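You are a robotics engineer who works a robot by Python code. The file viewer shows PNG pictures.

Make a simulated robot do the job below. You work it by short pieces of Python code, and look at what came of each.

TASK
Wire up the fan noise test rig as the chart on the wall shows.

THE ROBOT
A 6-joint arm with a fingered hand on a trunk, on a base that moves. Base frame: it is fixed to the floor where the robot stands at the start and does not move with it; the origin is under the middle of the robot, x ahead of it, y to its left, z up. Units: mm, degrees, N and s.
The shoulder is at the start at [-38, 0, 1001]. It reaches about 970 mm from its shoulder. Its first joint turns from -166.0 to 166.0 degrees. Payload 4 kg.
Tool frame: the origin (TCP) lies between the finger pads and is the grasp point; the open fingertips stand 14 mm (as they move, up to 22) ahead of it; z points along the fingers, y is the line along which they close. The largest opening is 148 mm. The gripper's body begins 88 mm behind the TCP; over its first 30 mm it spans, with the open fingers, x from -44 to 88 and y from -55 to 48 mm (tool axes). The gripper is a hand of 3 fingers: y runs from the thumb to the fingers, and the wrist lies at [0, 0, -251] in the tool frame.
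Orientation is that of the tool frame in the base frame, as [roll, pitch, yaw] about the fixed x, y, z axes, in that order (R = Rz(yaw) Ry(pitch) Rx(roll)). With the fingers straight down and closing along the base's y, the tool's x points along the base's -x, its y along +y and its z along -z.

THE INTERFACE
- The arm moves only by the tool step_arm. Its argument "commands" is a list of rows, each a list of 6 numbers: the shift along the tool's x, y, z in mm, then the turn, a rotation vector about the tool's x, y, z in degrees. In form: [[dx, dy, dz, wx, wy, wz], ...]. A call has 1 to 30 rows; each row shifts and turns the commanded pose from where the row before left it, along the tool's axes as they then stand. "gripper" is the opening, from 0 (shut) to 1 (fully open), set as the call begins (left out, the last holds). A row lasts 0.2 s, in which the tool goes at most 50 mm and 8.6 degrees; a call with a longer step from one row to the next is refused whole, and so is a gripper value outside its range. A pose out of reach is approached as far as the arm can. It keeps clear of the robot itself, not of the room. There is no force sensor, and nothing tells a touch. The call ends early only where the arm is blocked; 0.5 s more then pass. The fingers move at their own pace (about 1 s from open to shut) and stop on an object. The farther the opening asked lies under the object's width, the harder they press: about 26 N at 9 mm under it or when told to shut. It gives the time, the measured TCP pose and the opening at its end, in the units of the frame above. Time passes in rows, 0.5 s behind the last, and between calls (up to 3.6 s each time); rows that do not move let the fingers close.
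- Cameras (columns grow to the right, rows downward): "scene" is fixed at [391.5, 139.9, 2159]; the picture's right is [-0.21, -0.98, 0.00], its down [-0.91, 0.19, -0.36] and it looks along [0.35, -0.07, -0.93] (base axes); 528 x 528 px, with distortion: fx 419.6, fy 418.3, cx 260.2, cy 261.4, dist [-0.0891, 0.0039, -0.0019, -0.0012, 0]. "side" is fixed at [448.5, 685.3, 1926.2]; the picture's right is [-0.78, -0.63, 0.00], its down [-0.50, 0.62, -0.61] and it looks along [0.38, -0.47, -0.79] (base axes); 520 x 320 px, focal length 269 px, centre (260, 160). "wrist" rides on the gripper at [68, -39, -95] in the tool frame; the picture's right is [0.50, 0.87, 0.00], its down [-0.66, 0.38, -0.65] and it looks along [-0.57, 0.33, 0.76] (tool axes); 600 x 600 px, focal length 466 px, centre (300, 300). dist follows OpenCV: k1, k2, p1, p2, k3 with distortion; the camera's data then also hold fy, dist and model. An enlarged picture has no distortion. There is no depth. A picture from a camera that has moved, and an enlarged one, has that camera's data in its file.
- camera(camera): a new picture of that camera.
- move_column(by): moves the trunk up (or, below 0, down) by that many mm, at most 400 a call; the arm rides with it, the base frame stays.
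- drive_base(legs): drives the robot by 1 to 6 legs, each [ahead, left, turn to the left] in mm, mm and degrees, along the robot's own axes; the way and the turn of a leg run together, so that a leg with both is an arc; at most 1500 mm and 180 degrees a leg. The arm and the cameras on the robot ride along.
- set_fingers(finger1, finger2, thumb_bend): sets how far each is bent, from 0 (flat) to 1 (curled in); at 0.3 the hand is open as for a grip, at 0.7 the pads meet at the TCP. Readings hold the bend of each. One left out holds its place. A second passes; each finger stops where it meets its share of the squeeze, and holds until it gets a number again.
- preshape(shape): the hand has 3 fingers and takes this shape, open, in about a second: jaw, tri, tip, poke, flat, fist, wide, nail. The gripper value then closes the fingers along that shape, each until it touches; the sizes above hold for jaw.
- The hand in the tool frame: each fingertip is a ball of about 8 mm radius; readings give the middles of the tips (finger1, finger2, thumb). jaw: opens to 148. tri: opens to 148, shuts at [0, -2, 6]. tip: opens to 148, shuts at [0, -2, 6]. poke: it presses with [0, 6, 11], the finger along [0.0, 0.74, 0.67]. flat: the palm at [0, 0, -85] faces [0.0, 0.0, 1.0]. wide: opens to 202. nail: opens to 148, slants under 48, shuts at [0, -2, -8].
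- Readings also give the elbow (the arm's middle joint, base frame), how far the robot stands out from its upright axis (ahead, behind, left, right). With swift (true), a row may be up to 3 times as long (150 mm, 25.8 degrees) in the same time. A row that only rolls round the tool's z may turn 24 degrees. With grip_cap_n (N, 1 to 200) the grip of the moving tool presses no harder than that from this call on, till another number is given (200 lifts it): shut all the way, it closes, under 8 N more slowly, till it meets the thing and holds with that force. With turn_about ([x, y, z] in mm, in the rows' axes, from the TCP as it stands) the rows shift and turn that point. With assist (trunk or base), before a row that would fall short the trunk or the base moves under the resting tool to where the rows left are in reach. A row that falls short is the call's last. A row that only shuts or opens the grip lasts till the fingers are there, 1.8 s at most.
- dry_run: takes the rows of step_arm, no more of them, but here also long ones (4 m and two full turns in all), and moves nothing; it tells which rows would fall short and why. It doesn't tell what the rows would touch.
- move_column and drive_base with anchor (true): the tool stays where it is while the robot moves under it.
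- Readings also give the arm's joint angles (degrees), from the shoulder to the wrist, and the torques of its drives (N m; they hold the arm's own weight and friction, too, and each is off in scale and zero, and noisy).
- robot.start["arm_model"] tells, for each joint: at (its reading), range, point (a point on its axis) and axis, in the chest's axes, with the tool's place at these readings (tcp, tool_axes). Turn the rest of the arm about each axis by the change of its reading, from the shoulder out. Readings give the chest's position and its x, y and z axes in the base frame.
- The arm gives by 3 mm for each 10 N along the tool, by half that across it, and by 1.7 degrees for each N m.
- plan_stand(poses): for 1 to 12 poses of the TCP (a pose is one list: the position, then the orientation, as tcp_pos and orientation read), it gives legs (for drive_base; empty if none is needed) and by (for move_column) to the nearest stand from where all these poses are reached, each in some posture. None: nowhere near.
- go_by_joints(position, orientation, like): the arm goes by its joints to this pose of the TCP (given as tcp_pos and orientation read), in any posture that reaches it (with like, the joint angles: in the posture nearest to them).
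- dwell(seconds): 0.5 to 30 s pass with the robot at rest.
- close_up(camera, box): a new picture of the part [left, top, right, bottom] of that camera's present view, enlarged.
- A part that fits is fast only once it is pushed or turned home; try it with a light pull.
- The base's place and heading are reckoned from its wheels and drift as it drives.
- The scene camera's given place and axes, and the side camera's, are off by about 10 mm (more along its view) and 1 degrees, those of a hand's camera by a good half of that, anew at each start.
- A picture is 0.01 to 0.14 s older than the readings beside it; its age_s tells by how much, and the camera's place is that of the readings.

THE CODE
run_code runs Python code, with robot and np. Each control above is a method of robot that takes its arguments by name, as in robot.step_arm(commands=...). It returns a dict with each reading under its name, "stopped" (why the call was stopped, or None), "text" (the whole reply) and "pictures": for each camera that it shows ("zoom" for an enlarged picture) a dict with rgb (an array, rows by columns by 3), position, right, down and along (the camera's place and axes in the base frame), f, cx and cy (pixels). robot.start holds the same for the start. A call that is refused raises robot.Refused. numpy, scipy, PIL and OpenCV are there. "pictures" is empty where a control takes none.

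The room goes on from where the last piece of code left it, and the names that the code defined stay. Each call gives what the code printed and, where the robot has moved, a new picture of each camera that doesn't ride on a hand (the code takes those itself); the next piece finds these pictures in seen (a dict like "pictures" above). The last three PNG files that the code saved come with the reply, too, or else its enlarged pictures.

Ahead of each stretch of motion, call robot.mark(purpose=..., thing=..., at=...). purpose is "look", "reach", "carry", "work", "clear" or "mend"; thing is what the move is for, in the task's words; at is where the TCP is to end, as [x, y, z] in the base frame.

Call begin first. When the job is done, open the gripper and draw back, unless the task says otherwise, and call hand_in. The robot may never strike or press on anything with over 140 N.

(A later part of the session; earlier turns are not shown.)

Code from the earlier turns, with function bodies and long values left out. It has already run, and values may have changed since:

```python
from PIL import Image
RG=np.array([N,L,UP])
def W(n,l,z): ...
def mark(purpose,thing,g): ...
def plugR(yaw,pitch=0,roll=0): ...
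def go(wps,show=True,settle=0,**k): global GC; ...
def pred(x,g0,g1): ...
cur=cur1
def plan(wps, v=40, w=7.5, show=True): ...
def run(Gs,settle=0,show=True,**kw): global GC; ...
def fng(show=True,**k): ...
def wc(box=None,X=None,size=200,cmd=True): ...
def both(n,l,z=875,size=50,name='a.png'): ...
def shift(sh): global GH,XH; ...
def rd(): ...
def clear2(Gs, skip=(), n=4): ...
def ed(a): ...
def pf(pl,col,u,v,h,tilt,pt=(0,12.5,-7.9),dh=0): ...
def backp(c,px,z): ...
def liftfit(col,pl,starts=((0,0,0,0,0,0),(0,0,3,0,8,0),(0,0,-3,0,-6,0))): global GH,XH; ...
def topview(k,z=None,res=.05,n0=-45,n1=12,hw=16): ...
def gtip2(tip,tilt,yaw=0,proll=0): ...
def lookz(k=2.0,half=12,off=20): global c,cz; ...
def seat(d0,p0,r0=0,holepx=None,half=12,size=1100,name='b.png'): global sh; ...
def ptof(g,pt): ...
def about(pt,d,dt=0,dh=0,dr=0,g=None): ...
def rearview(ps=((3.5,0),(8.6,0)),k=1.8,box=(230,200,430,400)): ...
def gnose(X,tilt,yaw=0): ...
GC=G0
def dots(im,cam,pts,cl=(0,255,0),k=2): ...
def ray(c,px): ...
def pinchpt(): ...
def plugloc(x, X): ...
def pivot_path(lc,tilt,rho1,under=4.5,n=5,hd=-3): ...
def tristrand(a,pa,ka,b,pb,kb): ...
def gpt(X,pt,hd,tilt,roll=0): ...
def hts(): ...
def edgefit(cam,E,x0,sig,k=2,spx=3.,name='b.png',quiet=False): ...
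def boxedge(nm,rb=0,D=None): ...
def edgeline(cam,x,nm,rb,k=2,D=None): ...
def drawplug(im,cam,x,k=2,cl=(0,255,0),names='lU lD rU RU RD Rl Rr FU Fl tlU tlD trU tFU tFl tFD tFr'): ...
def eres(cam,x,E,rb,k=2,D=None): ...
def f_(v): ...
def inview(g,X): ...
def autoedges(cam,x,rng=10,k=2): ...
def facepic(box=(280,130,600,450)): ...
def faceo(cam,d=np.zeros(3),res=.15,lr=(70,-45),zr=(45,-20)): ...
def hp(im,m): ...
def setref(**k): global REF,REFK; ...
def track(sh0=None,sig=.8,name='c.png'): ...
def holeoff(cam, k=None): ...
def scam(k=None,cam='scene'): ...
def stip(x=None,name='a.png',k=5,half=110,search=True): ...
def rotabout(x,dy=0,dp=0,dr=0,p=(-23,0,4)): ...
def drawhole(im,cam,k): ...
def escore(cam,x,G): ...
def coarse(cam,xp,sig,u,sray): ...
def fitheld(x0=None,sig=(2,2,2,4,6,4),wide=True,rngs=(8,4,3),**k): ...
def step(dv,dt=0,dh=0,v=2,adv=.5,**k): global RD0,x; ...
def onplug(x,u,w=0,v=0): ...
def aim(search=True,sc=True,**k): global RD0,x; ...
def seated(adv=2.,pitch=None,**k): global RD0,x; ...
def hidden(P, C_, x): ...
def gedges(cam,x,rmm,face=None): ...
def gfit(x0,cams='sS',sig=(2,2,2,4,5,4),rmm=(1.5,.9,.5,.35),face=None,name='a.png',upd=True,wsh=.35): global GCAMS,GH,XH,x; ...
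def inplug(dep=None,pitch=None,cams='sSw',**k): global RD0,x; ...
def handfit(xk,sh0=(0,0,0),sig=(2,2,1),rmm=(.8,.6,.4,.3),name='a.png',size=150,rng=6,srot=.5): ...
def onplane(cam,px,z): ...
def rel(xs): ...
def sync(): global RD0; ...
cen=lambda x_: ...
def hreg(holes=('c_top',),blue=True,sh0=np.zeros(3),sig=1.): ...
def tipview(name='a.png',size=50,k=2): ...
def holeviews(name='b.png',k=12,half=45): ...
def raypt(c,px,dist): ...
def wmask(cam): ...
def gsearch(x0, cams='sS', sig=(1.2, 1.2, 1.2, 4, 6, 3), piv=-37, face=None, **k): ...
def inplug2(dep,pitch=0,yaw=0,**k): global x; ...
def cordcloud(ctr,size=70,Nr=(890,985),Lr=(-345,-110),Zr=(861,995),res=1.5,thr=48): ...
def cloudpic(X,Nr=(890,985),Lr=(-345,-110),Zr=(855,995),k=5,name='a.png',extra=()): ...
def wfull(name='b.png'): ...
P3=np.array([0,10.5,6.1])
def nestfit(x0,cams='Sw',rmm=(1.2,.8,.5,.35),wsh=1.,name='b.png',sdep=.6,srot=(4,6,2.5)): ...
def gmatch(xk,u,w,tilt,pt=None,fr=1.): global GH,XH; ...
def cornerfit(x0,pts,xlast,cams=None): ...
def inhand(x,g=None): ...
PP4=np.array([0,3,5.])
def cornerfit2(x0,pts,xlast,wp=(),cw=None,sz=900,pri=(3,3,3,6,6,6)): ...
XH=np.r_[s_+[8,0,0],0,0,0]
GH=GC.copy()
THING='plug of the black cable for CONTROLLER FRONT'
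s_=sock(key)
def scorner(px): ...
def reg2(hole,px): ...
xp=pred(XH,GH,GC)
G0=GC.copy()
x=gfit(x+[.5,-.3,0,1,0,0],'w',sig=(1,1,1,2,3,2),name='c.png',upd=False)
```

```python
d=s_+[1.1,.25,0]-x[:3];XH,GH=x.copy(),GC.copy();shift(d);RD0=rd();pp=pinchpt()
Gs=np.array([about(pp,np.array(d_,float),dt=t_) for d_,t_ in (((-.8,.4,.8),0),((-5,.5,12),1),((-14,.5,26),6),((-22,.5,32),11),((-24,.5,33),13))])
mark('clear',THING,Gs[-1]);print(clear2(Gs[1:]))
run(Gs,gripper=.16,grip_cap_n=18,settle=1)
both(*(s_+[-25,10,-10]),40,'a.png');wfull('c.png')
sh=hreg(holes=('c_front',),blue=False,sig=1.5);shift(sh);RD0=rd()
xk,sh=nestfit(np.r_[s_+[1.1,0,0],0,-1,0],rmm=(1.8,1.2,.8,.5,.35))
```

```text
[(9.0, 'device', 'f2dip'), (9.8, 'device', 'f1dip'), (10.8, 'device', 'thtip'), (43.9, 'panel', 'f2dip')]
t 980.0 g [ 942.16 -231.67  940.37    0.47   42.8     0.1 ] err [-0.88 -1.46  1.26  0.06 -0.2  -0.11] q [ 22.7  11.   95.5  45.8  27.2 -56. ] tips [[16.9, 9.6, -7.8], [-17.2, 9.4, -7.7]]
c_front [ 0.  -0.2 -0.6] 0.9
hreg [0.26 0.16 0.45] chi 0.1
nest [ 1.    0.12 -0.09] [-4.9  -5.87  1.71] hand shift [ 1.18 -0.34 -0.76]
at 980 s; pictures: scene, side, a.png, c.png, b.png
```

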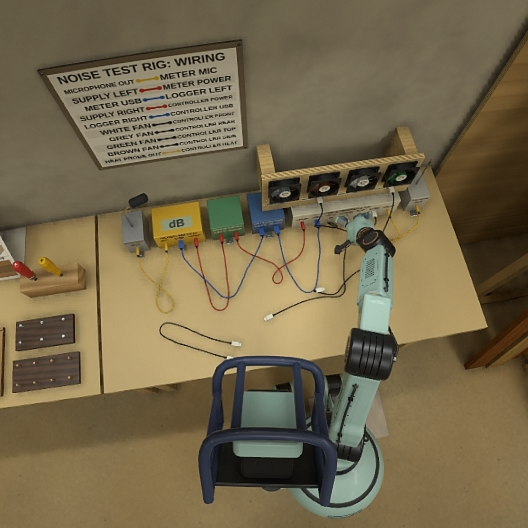

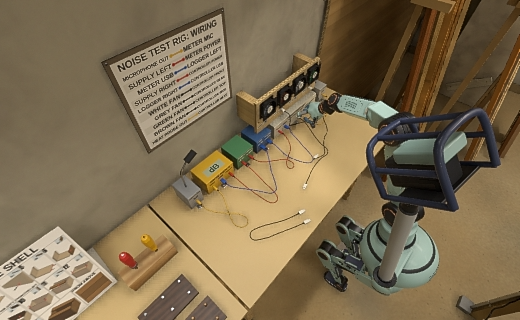

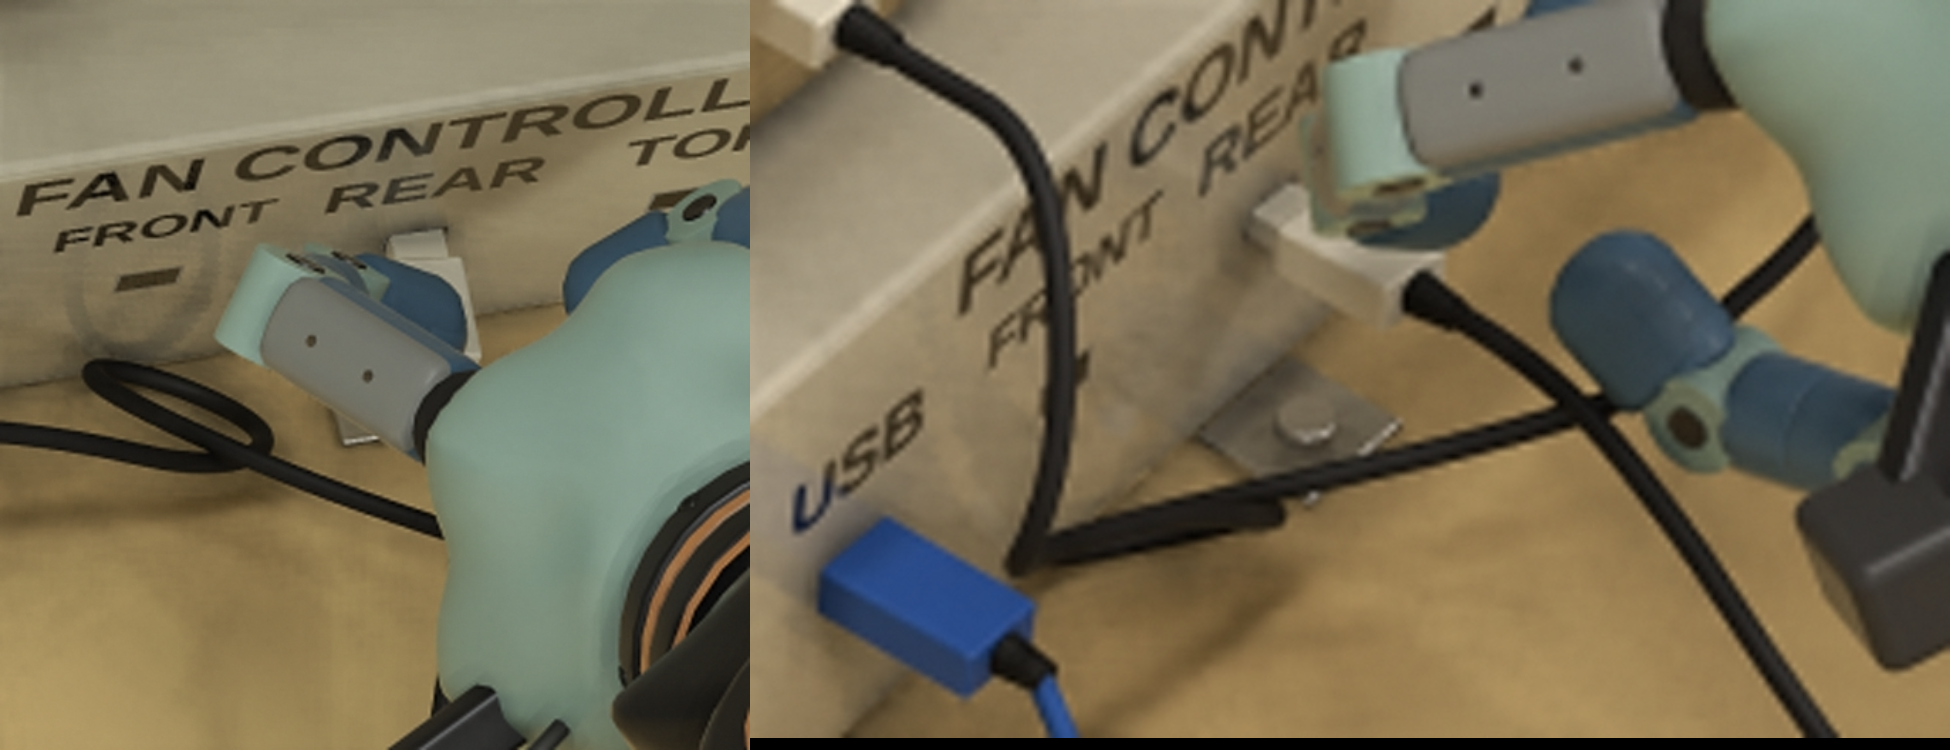

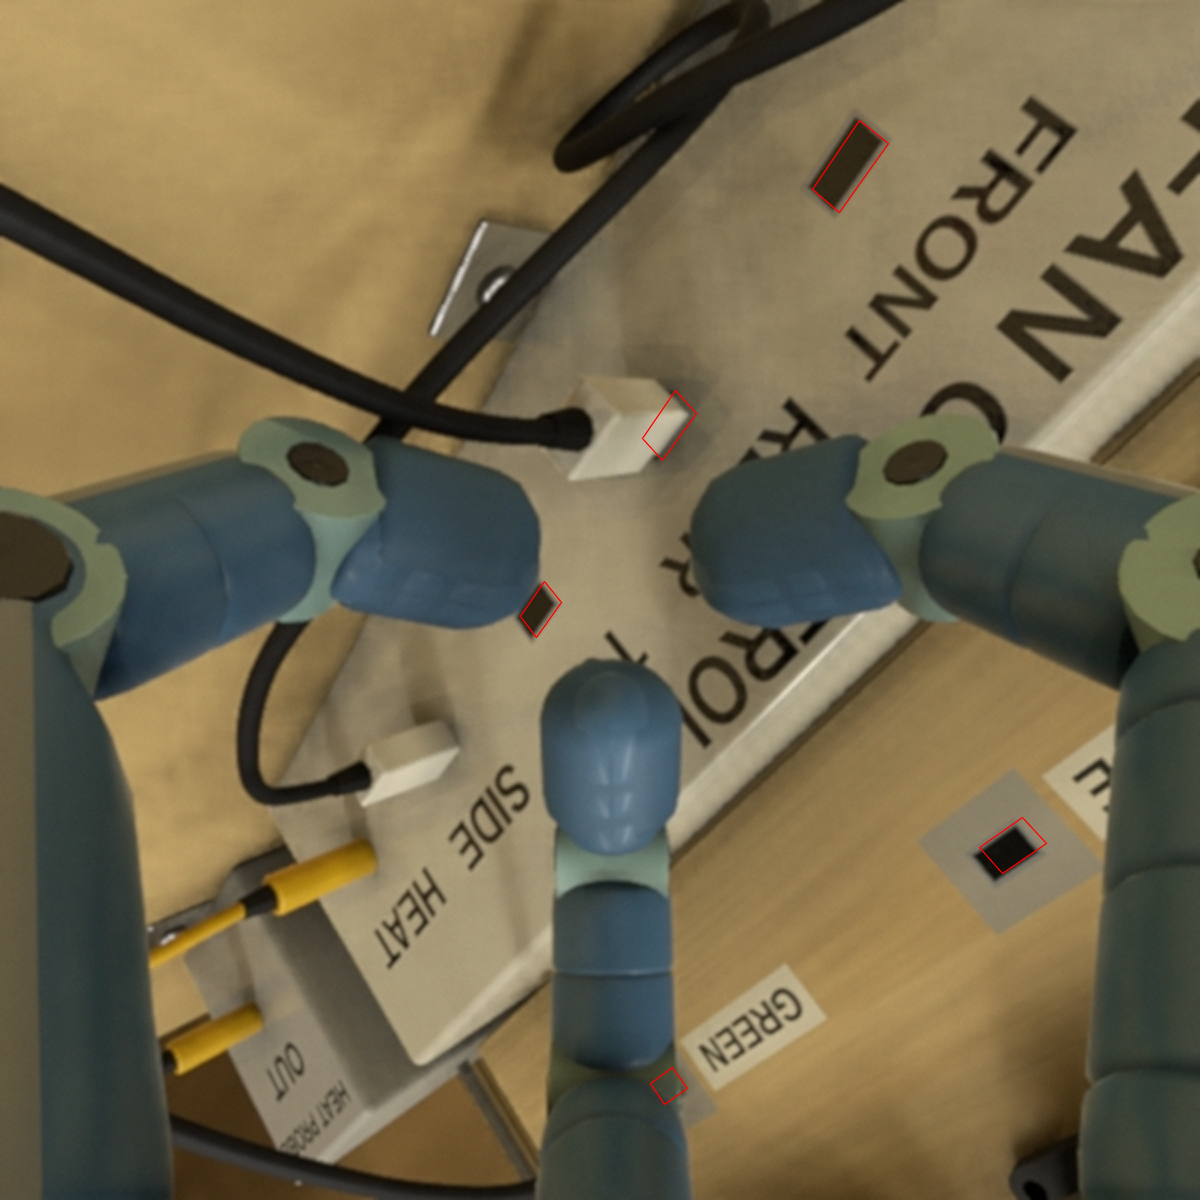

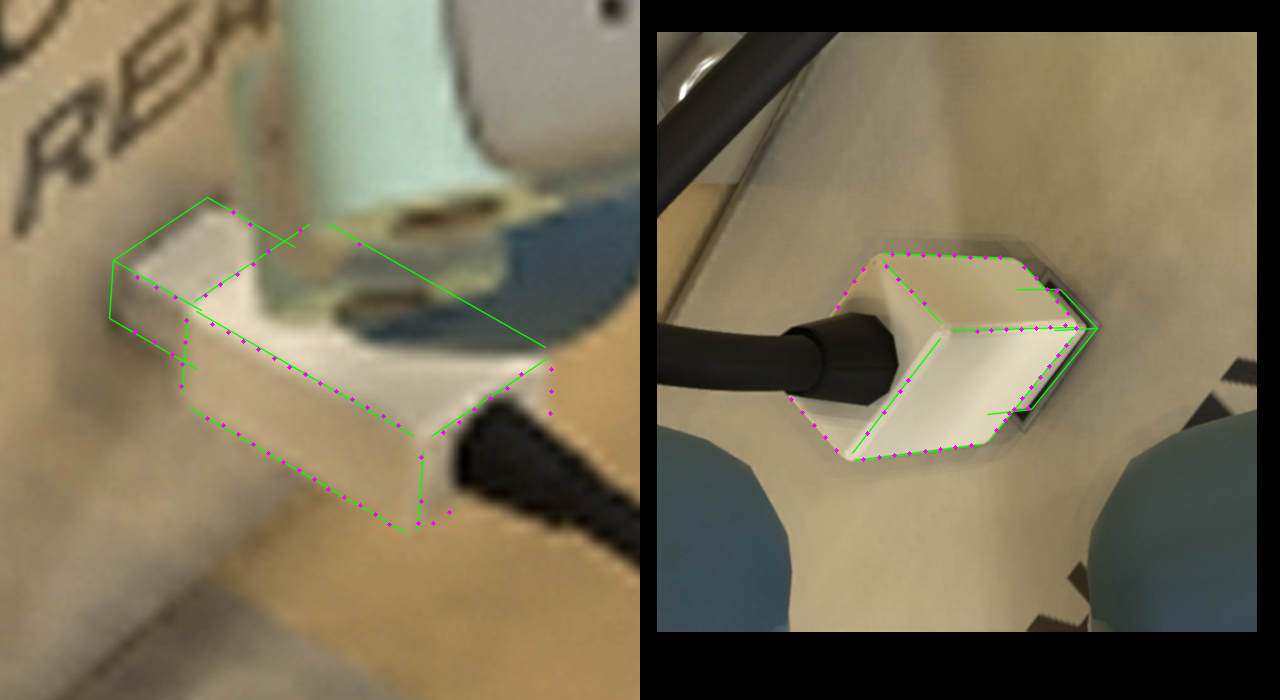

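```python
sh2=hreg(holes=('c_front','c_top'),blue=False,sh0=sh,sig=1);shift((sh+sh2)/2);RD0=rd()
gF=gmatch(xk,-3.6,3.4,42,fr=.7);gU=gF+[0,0,11,0,0,0];print(gF,gU,clear2([gF])[:3])
mark('reach',THING,gF)
fng(a=.63,b=.63,t=1)
go([gU,gF+[0,0,5,0,0,0]],cmd=True,v=7,settle=1);print(cur['bend'],cur['fingertips'])
x,sh=nestfit(xk,'w',rmm=(1.8,1.4,1,.7,.5,.35),name='b.png',wsh=1.,sdep=.2,srot=(1.5,1.5,1.5))
sh2=hreg(holes=('c_front',),blue=False,sh0=sh,sig=.6);print(plugloc(x,ptof(GC,P3)+sh)+[30,0,0],plugloc(x,ptof(GC,P3)+sh2)+[30,0,0]);wfull('c.png')
```

```text
c_front [0. 0. 0.] 0.91
c_top [ 0.  -0.9  0.1] 0.94
hreg [ 1.27 -0.16 -0.73] chi 0.1
[ 940.75 -225.52  914.84   -5.02   42.      1.19] [ 940.75 -225.52  925.84   -5.02   42.      1.19] [(26.2, 'device', 'f1dip'), (32.4, 'device', 'f2dip'), (37.7, 'device', 'thtip')]
t 981.3 bend [0.7, 0.7, 0.93] [[12.1, 6.4, -0.8], [-10.6, 7.3, -0.6], [0.1, 17.7, -29.5]] w 17.0
t 982.3 g [ 938.9  -226.45  919.56   -4.93   42.      1.1 ] err [-1.86 -0.93 -0.28  0.08  0.   -0.09] q [ 20.5  10.9  98.2  41.2  22.3 -46.6] tips [[17.8, 9.9, 5.5], [-18.6, 10.6, 6.1]]
[0.63, 0.63, 1.0] [[17.8, 9.9, 5.5], [-18.6, 10.6, 6.1], [-0.5, 29.4, -38.6]]
nest [ 1.02  0.02 -0.  ] [-6.74 -6.52  1.34] hand shift [-0.66 -1.5   0.13]
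c_front [ 0.  -0.2 -1. ] 0.94
hreg [-0.04 -0.06  0.85] chi 9.6
[-4.71 -2.45  8.04] [-4.34 -0.94  8.76]
at 982 s; pictures: scene, side, b.png, c.png
```

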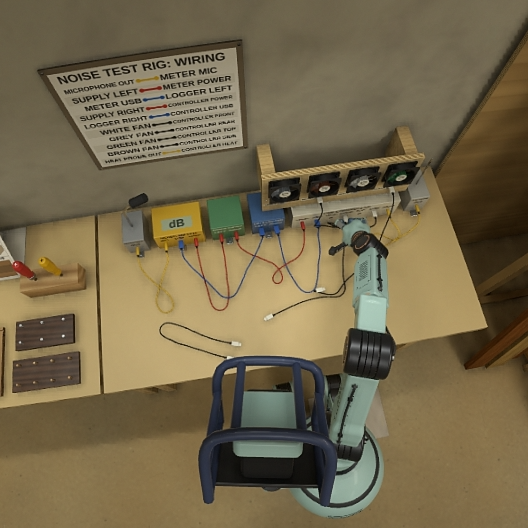

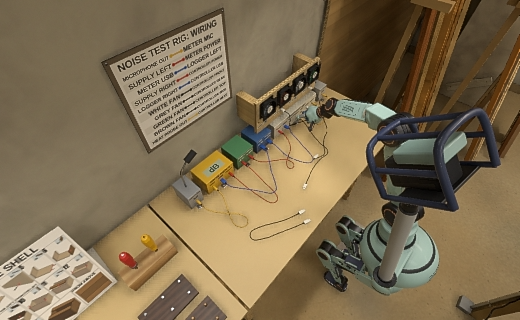

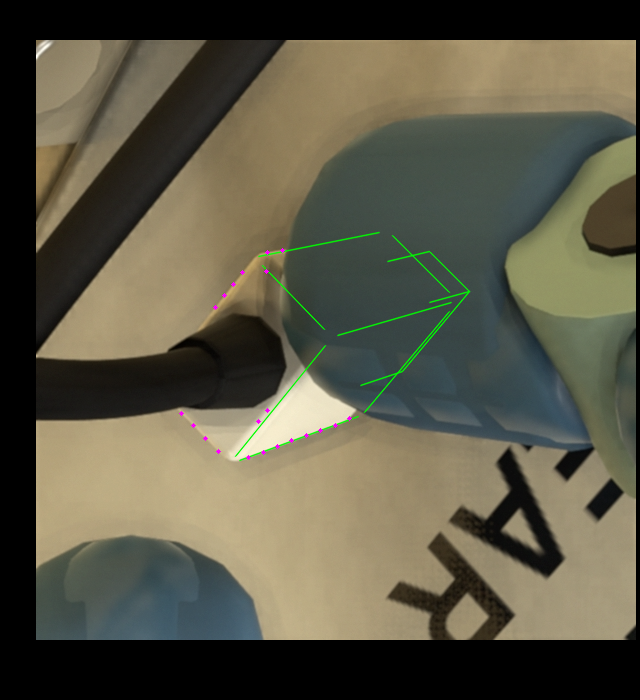

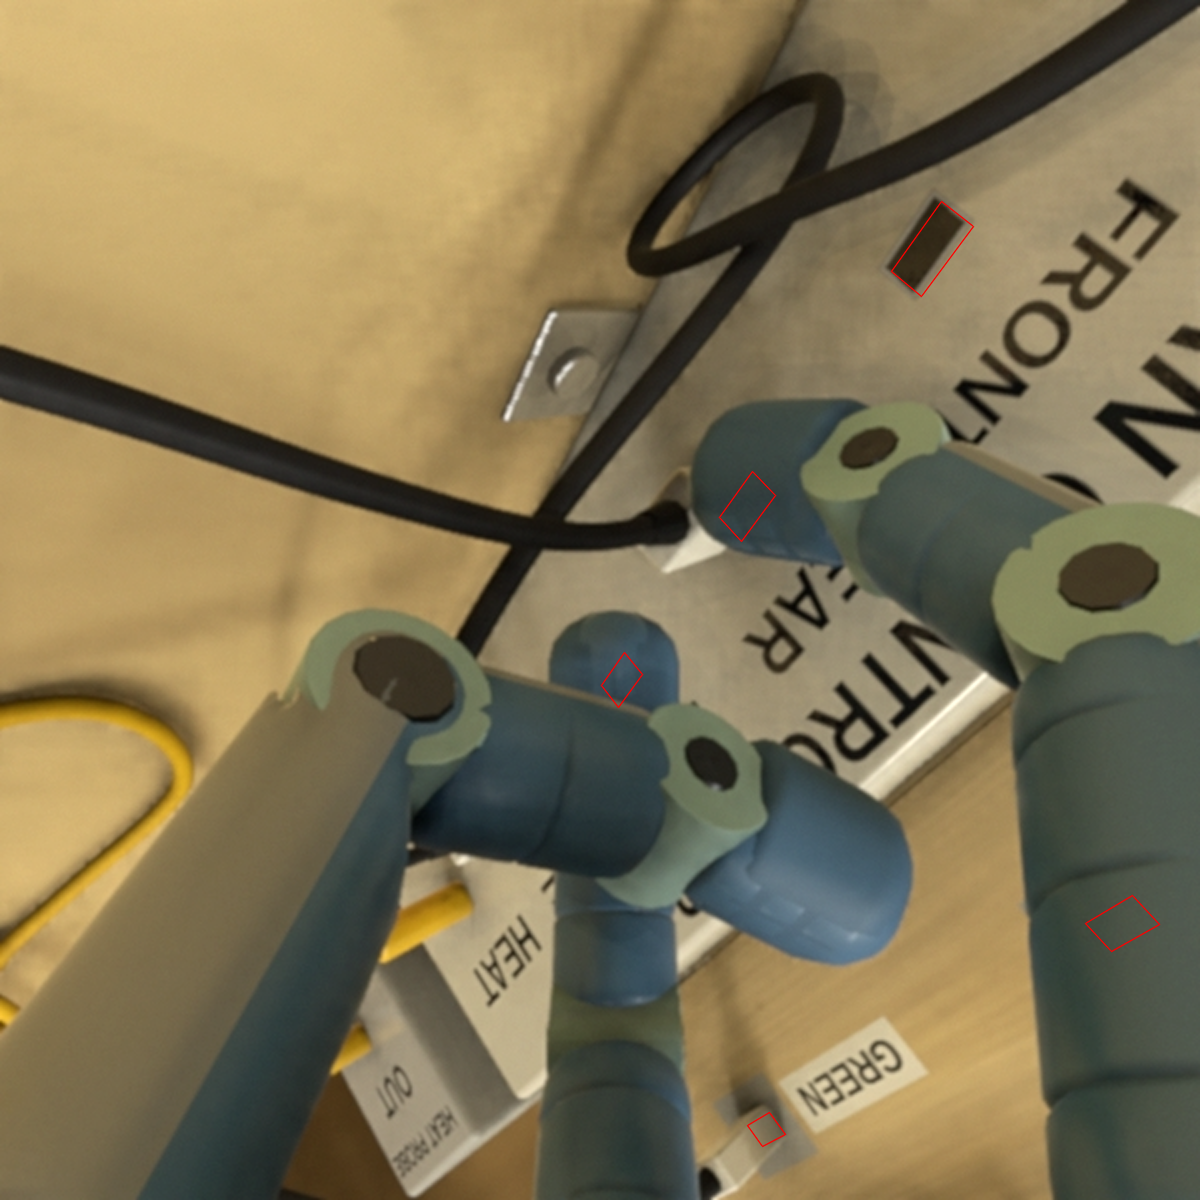

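```python
shift(np.array([0,0,.9]));RD0=rd()
x,sh=nestfit(x+[0,0,0,-1.5,0,0],'sSw',rmm=(1.8,1.4,1,.7,.5,.35),name='b.png',wsh=.5,sdep=.4,srot=(4,4,3));print(plugloc(x,ptof(GC,P3)+sh)+[30,0,0])
```

```text
nest [ 0.82  0.15 -0.09] [-11.16  -8.63   0.11] hand shift [ 0.12  0.16 -0.1 ]
[-4.13 -3.52  7.59]
at 982 s; pictures: b.png
```

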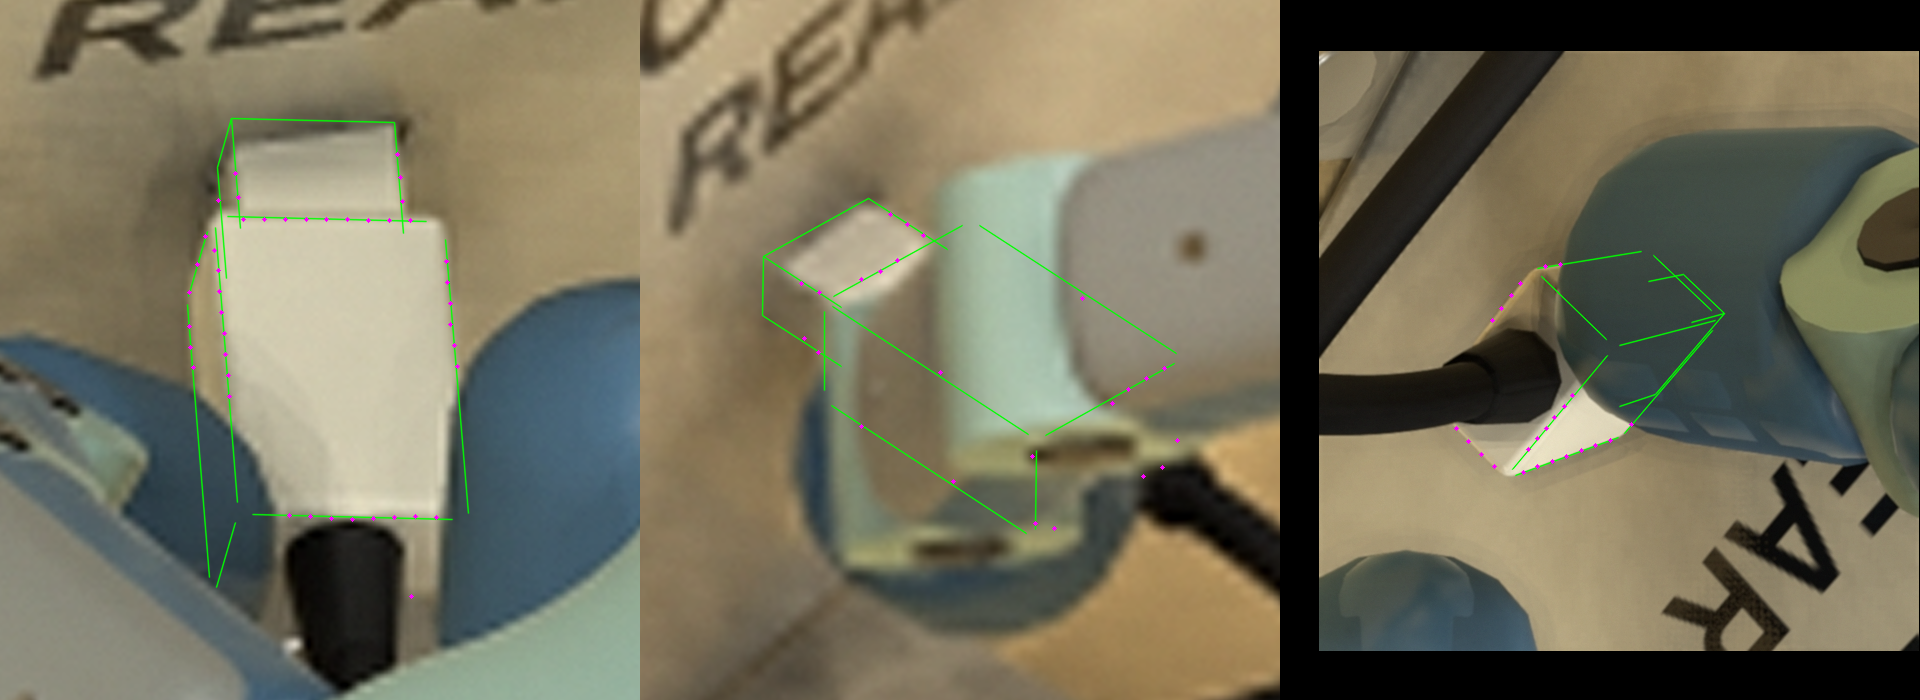

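```python
xk=x.copy();shift(sh)
gF=gmatch(xk,-3.6,3.3,40,fr=.7);print(gF)
go([gF],cmd=True,v=4,w=3,settle=1)
x,sh=nestfit(xk,'sSw',rmm=(1.8,1.4,1,.7,.5,.35),name='b.png',wsh=.8,sdep=.4,srot=(4,4,3));print(plugloc(x,ptof(GC,P3)+sh)+[30,0,0])
```

```text
[ 941.92 -220.53  916.73  -11.17   40.      0.08]
t 983.6 g [ 939.14 -220.78  916.45  -11.23   39.7     0.1 ] err [-2.78 -0.24 -0.28 -0.06 -0.3   0.02] q [ 17.1  11.   97.3  19.4  20.4 -20.1] tips [[17.8, 9.9, 5.5], [-18.6, 10.6, 6.1]]
nest [ 0.83  0.12 -0.05] [-11.07  -8.28  -0.2 ] hand shift [ 0.1   0.51 -0.64]
[-3.5   0.59  2.83]
at 984 s; pictures: scene, side, b.png
```

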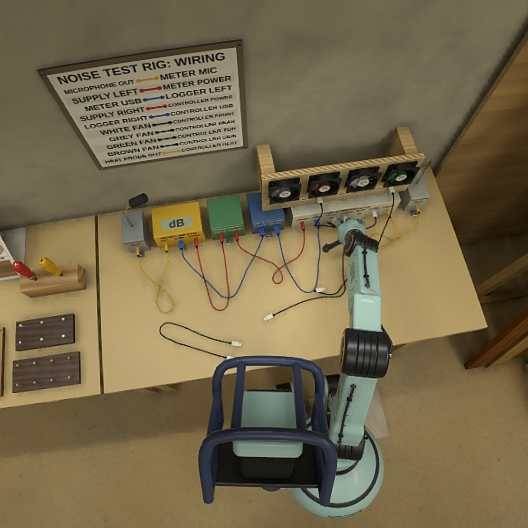

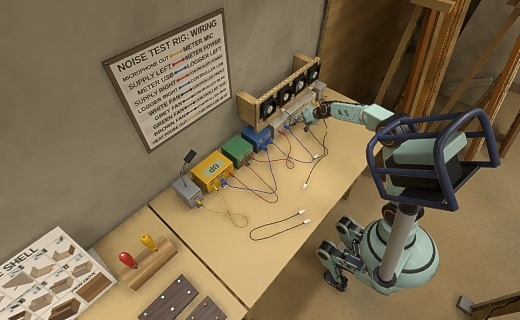

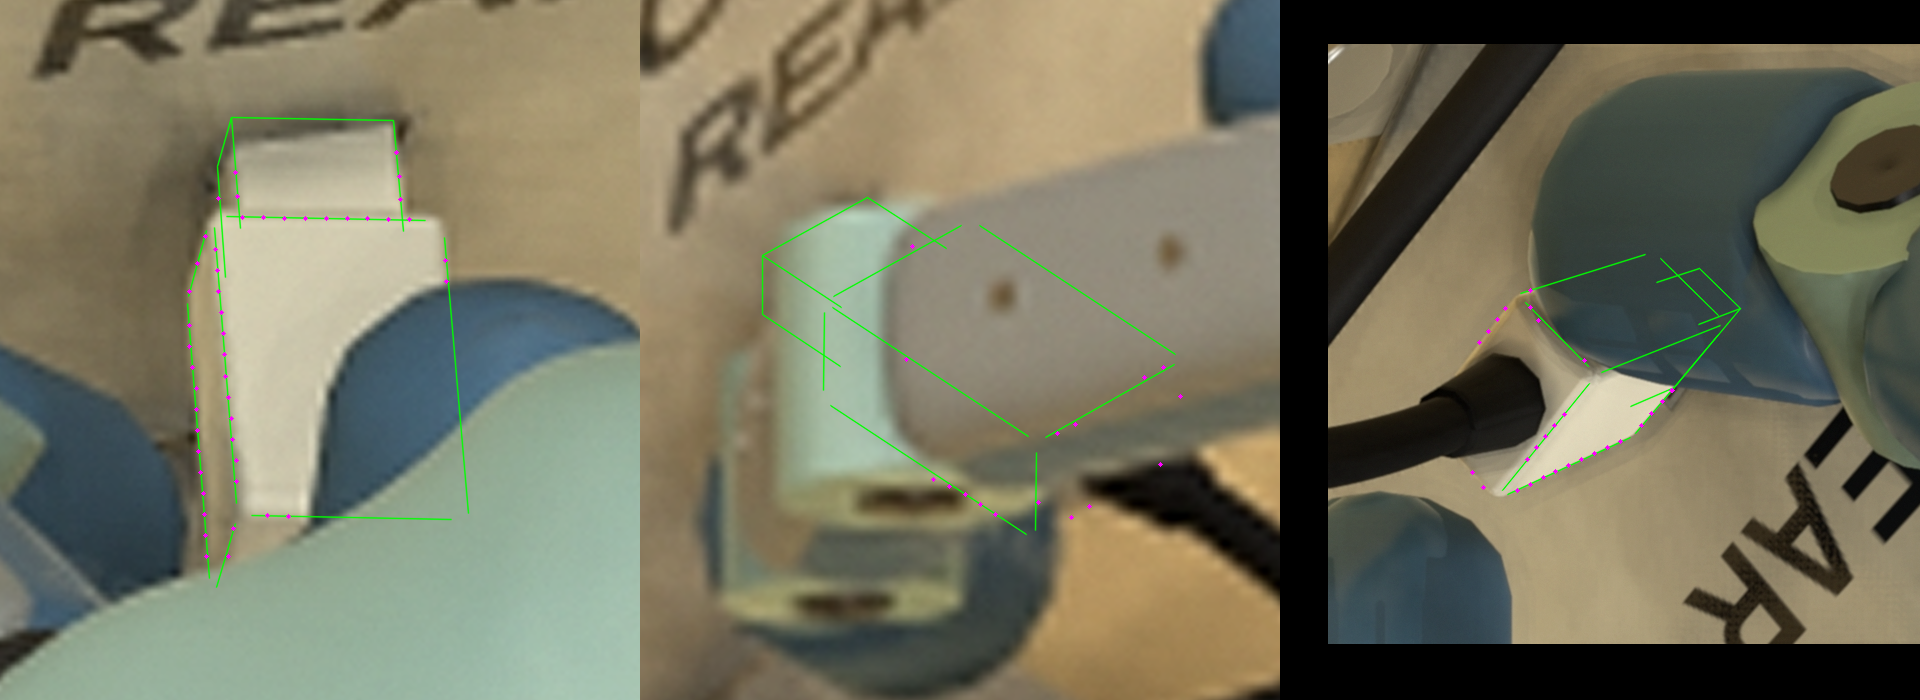

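```python
xk=x.copy();shift(sh);RD0=rd()
run([about(P3,RG@plugR(*xk[3:])@[0,-.5,.9])])
fng(a=.725,b=.725);print(cur['joint torques'])
x=gfit(xk+[-.5,0,0,0,1,0],'sw',sig=(1.5,1.5,1.5,4,5,4),rmm=(2,1.5,1.1,.8,.5,.35),wsh=.4,face=s_[0],name='b.png');print(rel(x),inhand(x))
c=wc(X=W(*onplug(x,-3)),size=200);Image.fromarray(np.clip(c['rgb']*1.3,0,255).astype(np.uint8)).resize((800,800)).save('c.png')
```

```text
t 984.1 g [ 939.76 -221.14  917.75  -11.23   39.7     0.1 ] err [-2.3  -0.61  0.76 -0.06 -0.3   0.02] q [ 17.1  10.9  97.3  19.3  20.5 -20. ] tips [[17.8, 9.9, 5.5], [-18.6, 10.6, 6.1]]
t 985.4 bend [0.68, 0.68, 1.0] [[9.7, 3.3, 6.6], [-10.1, 3.7, 7.5], [0.0, 27.7, -39.7]] w 39.0
[2.64, -17.45, 0.29, -7.31, 0.11, -0.67, 0.11]
plug rel [-1.72  0.3   0.32] ypr [-12.07  -6.53   1.15] sd [0.28 0.19 0.62 0.27 0.38 0.56] n [48, 8] wrist off [2.01 0.35 0.2 ]
[[-5.6, 9.5, -1.1], [-4.3, -10.3, -1.0]] [-6.8 -0.2 -0.  -0.9 -1.5  1.2]
at 985 s; pictures: scene, side, b.png, c.png
```

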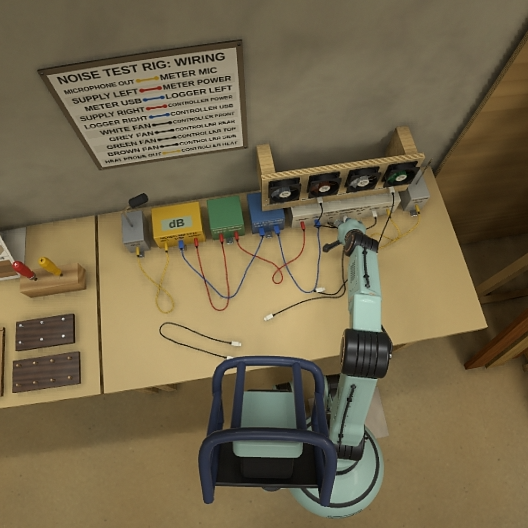

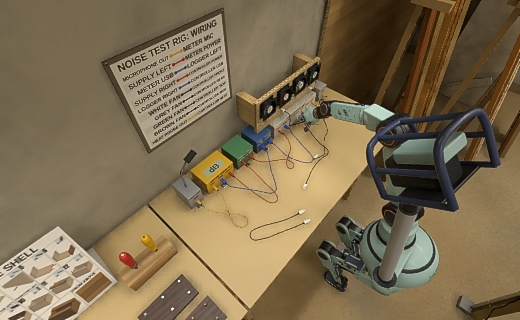

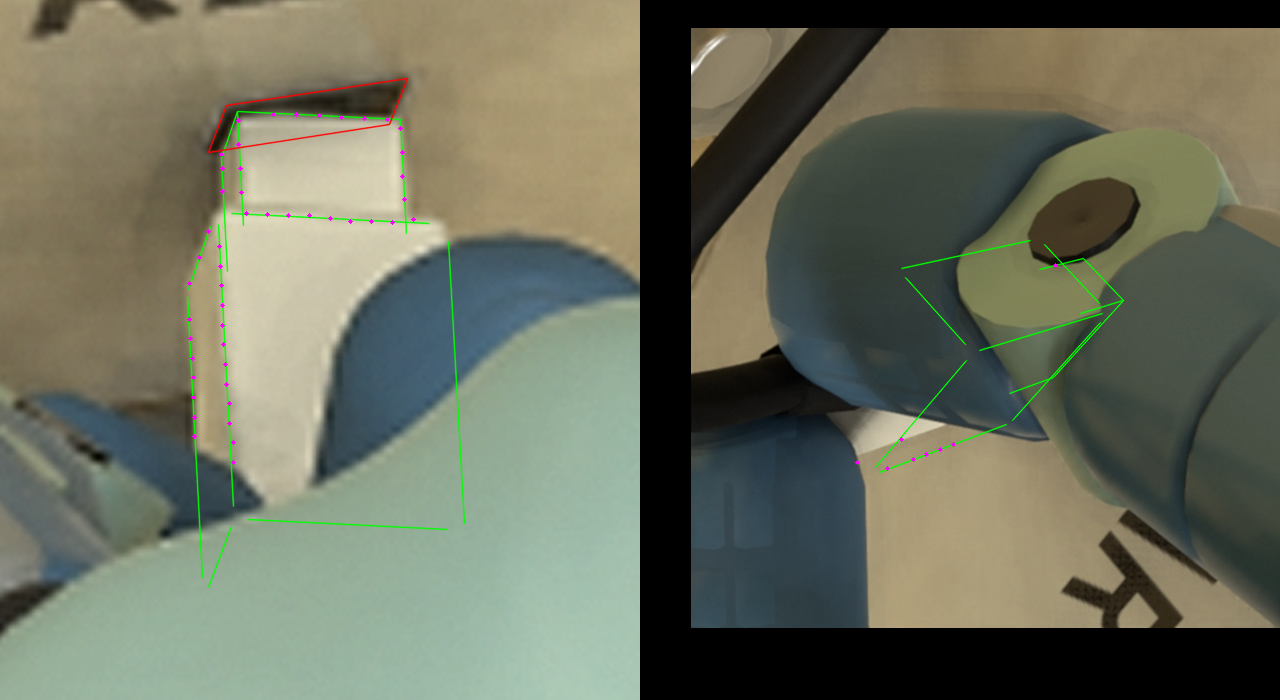

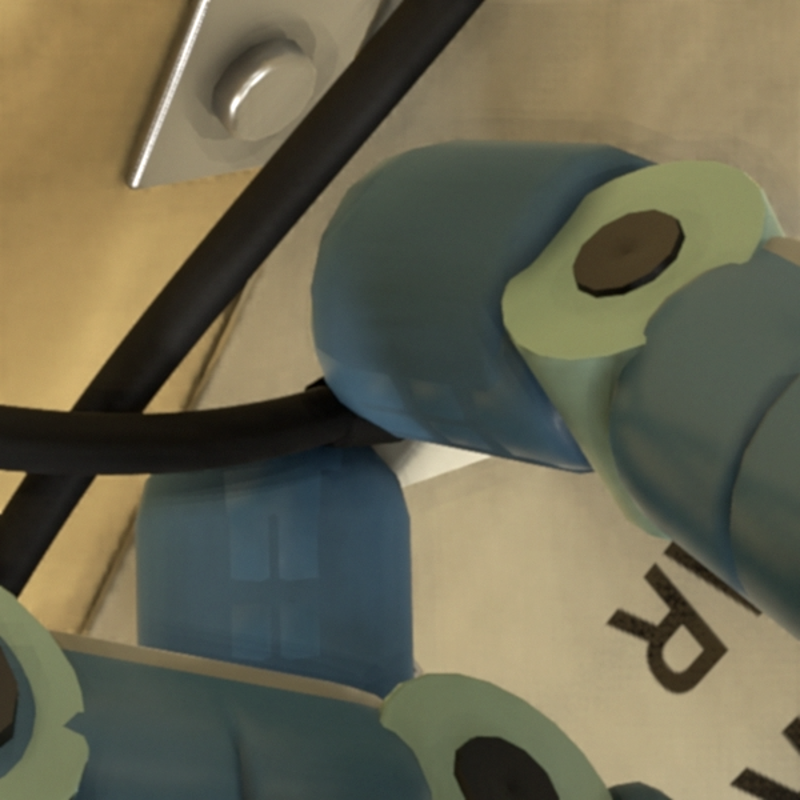

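```python
THING='plug of the black cable for CONTROLLER REAR'
g=gtip2(s_+[-2,0,0],46,0,0);print(g);mark('work',THING,about(PP4,np.array([17,0,4.]),g=g))
Gs,ok=plan([g],v=4,w=3);run(Gs,settle=1)
x=gfit(pred(XH,GH,GC),'sS',sig=(1.5,1.5,1.5,3,4,3),rmm=(2,1.5,1,.8,.5,.35),face=s_[0],name='a.png');print(rel(x),inhand(x),cur['joint torques'])
```

```text
[ 939.36 -229.26  912.23    0.91   46.     -1.17]
7 rows 1 0 every row is in reach []
t 987.1 g [ 937.86 -231.13  912.45    0.87   45.8    -1.2 ] err [-1.5  -1.87  0.22 -0.04 -0.2  -0.03] q [ 22.6  11.4 101.5  63.   21.5 -74.9] tips [[9.7, 3.3, 6.6], [-10.1, 3.7, 7.5]]
plug rel [-0.89 -1.47 -3.36] ypr [-0.76 -1.21 -0.46] sd [0.05 0.06 0.11 0.21 0.37 0.44] n [71, 64] wrist off 
[[-6.9, 10.5, 1.9], [-5.4, -9.3, 1.8]] [-8.   0.7  2.9 -1.6 -2.2  0.7] [2.85, -17.41, 0.45, -7.13, 0.31, -0.26, 0.13]
at 987 s; pictures: scene, side, a.png
```

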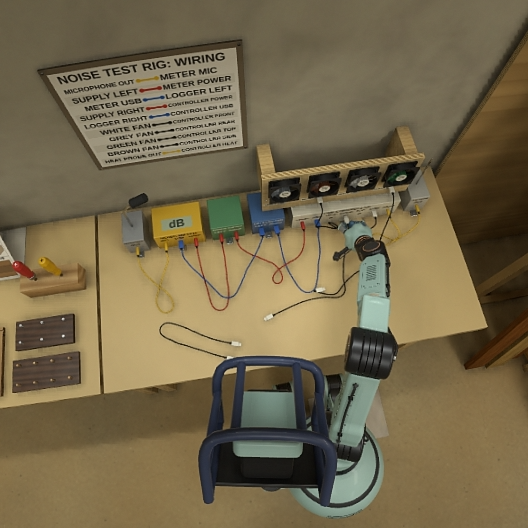

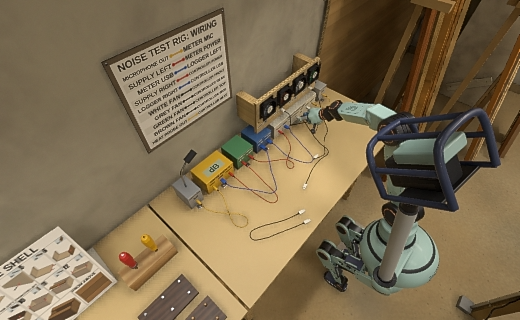

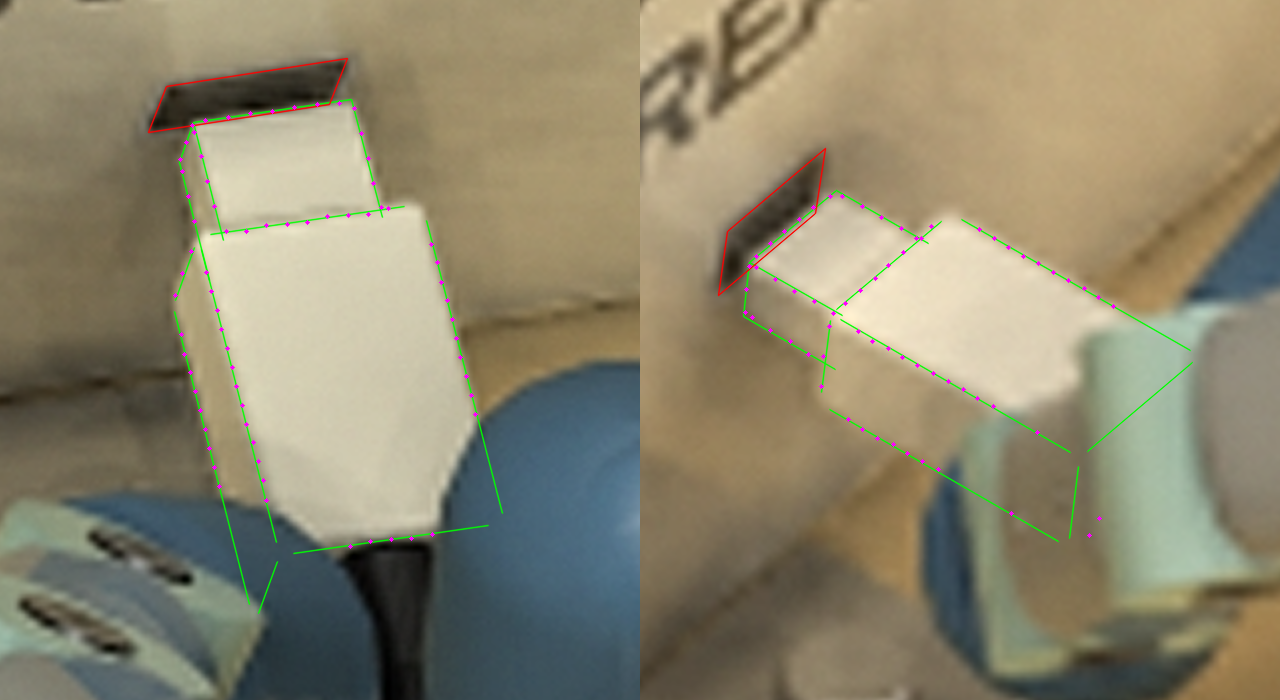

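```python
g=gtip2(s_+[-1.1,0,0],47,0,0)
go([g],cmd=True,v=2,w=1,settle=1)
x=gfit(pred(XH,GH,GC),'sS',sig=(1,1,1,2,3,2),rmm=(1.5,1,.8,.5,.35),face=s_[0],name='a.png');print(rel(x),cur['joint torques'])
```

```text
t 987.8 g [ 935.95 -230.31  916.34    1.57   46.6    -0.8 ] err [-2.92 -1.82  1.51 -0.07 -0.4  -0.06] q [ 23.1  11.2 101.8  66.4  22.5 -78.6] tips [[9.7, 3.3, 6.6], [-10.1, 3.7, 7.5]]
plug rel [-0.73 -0.17  0.68] ypr [ 0.04  0.87 -0.37] sd [0.05 0.06 0.11 0.2  0.35 0.44] n [72, 66] wrist off 
[[-7.2, 10.7, 2.0], [-5.7, -9.1, 1.8]] [2.61, -17.46, 0.46, -7.31, 0.37, -0.29, 0.13]
at 988 s; pictures: scene, side, a.png
```

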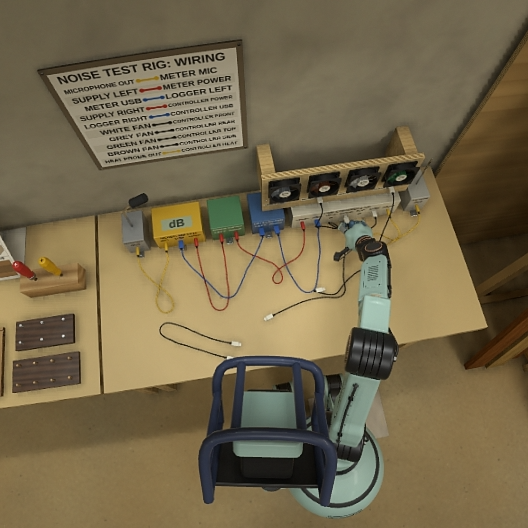

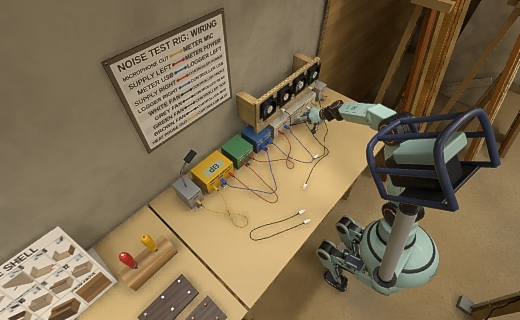

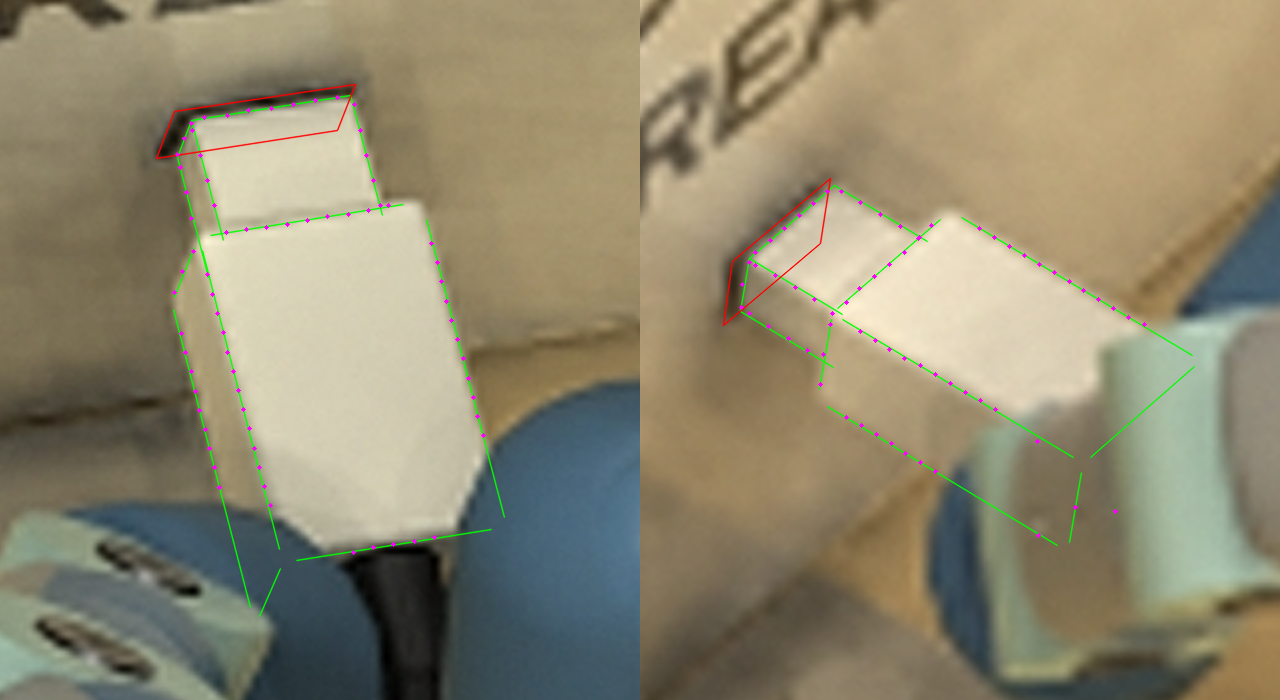

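```python
pp=pinchpt();c0=np.array([0,.2,-.6])
go([about(pp,c0+[.3,0,0]),about(pp,c0+[2.3,0,0]),about(pp,c0+[8.5,.4,2.5],dt=.5)],cmd=True,v=1.8,w=1)
inplug2(3.2,1)
```

```text
t 989.5 g [ 942.27 -228.45  916.44    1.67   47.1    -0.9 ] err [-4.99 -0.55 -0.22  0.03 -0.4  -0.16] q [ 22.7  11.7 100.8  66.3  22.2 -78.2] tips [[11.5, 0.6, 5.3], [-10.1, -0.4, 6.2]]
plug rel [ 2.41  0.09 -0.06] ypr [-2.71 -1.72  0.04] sd [0.07 0.1  0.17 0.37 0.6  0.44] n [50, 44] wrist off 
[[-5.3, 11.0, 1.8], [-3.7, -10.5, 0.8]] [2.02, -16.78, 0.53, -8.76, 0.71, -0.5, 0.03] [[11.5, 0.6, 5.3], [-10.1, -0.4, 6.2]] [(22.3, 'device', 'f2tip'), (23.0, 'device', 'f1tip')]
at 990 s; pictures: scene, side, a.png
```

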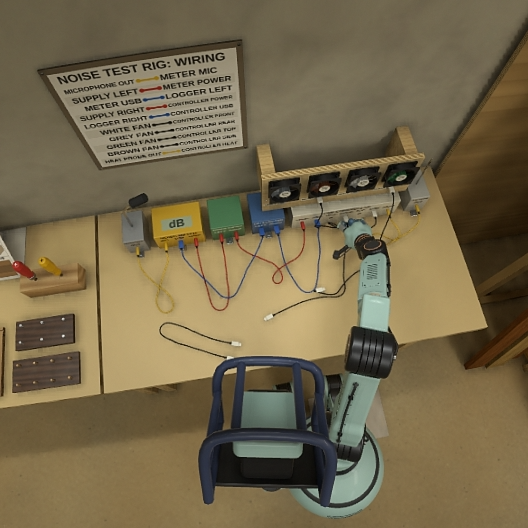

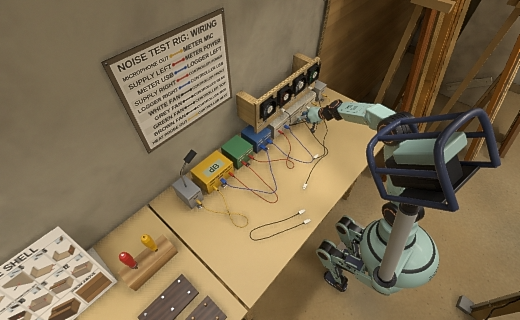

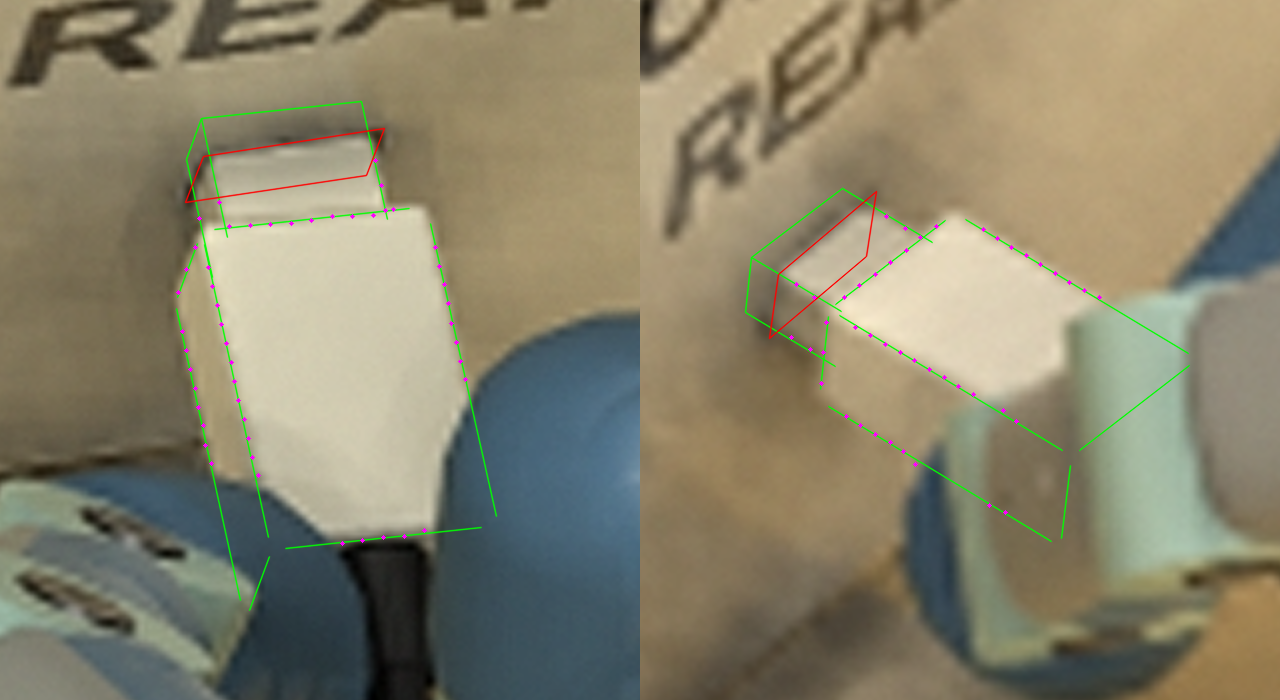

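```python
pp=pinchpt()
go([about(pp,np.array([2,-.9,-.1])),about(pp,np.array([9,-1.7,1.0]))],cmd=True,v=2,w=1)
inplug2(6.5,0)
```

```text
t 991.5 g [ 951.1  -230.4   919.34    1.67   47.     -0.8 ] err [-5.15 -0.8   1.68  0.03 -0.5  -0.06] q [ 22.5  12.8  98.8  63.8  22.6 -75.4] tips [[10.6, -2.7, 5.1], [-10.4, -1.6, 5.4]]
plug rel [ 7.29 -0.13 -0.58] ypr [-0.19 -3.51 -3.11] sd [0.08 0.15 0.26 0.52 0.93 0.58] n [35, 39] wrist off 
[[-3.0, 10.1, 0.6], [-1.4, -10.9, 0.5]] [2.44, -17.29, 0.59, -10.69, 1.05, -1.01, 0.08] [[10.6, -2.7, 5.1], [-10.4, -1.6, 5.4]] [(14.7, 'device', 'f2tip'), (16.3, 'device', 'f1tip')]
at 991 s; pictures: scene, side, a.png
```

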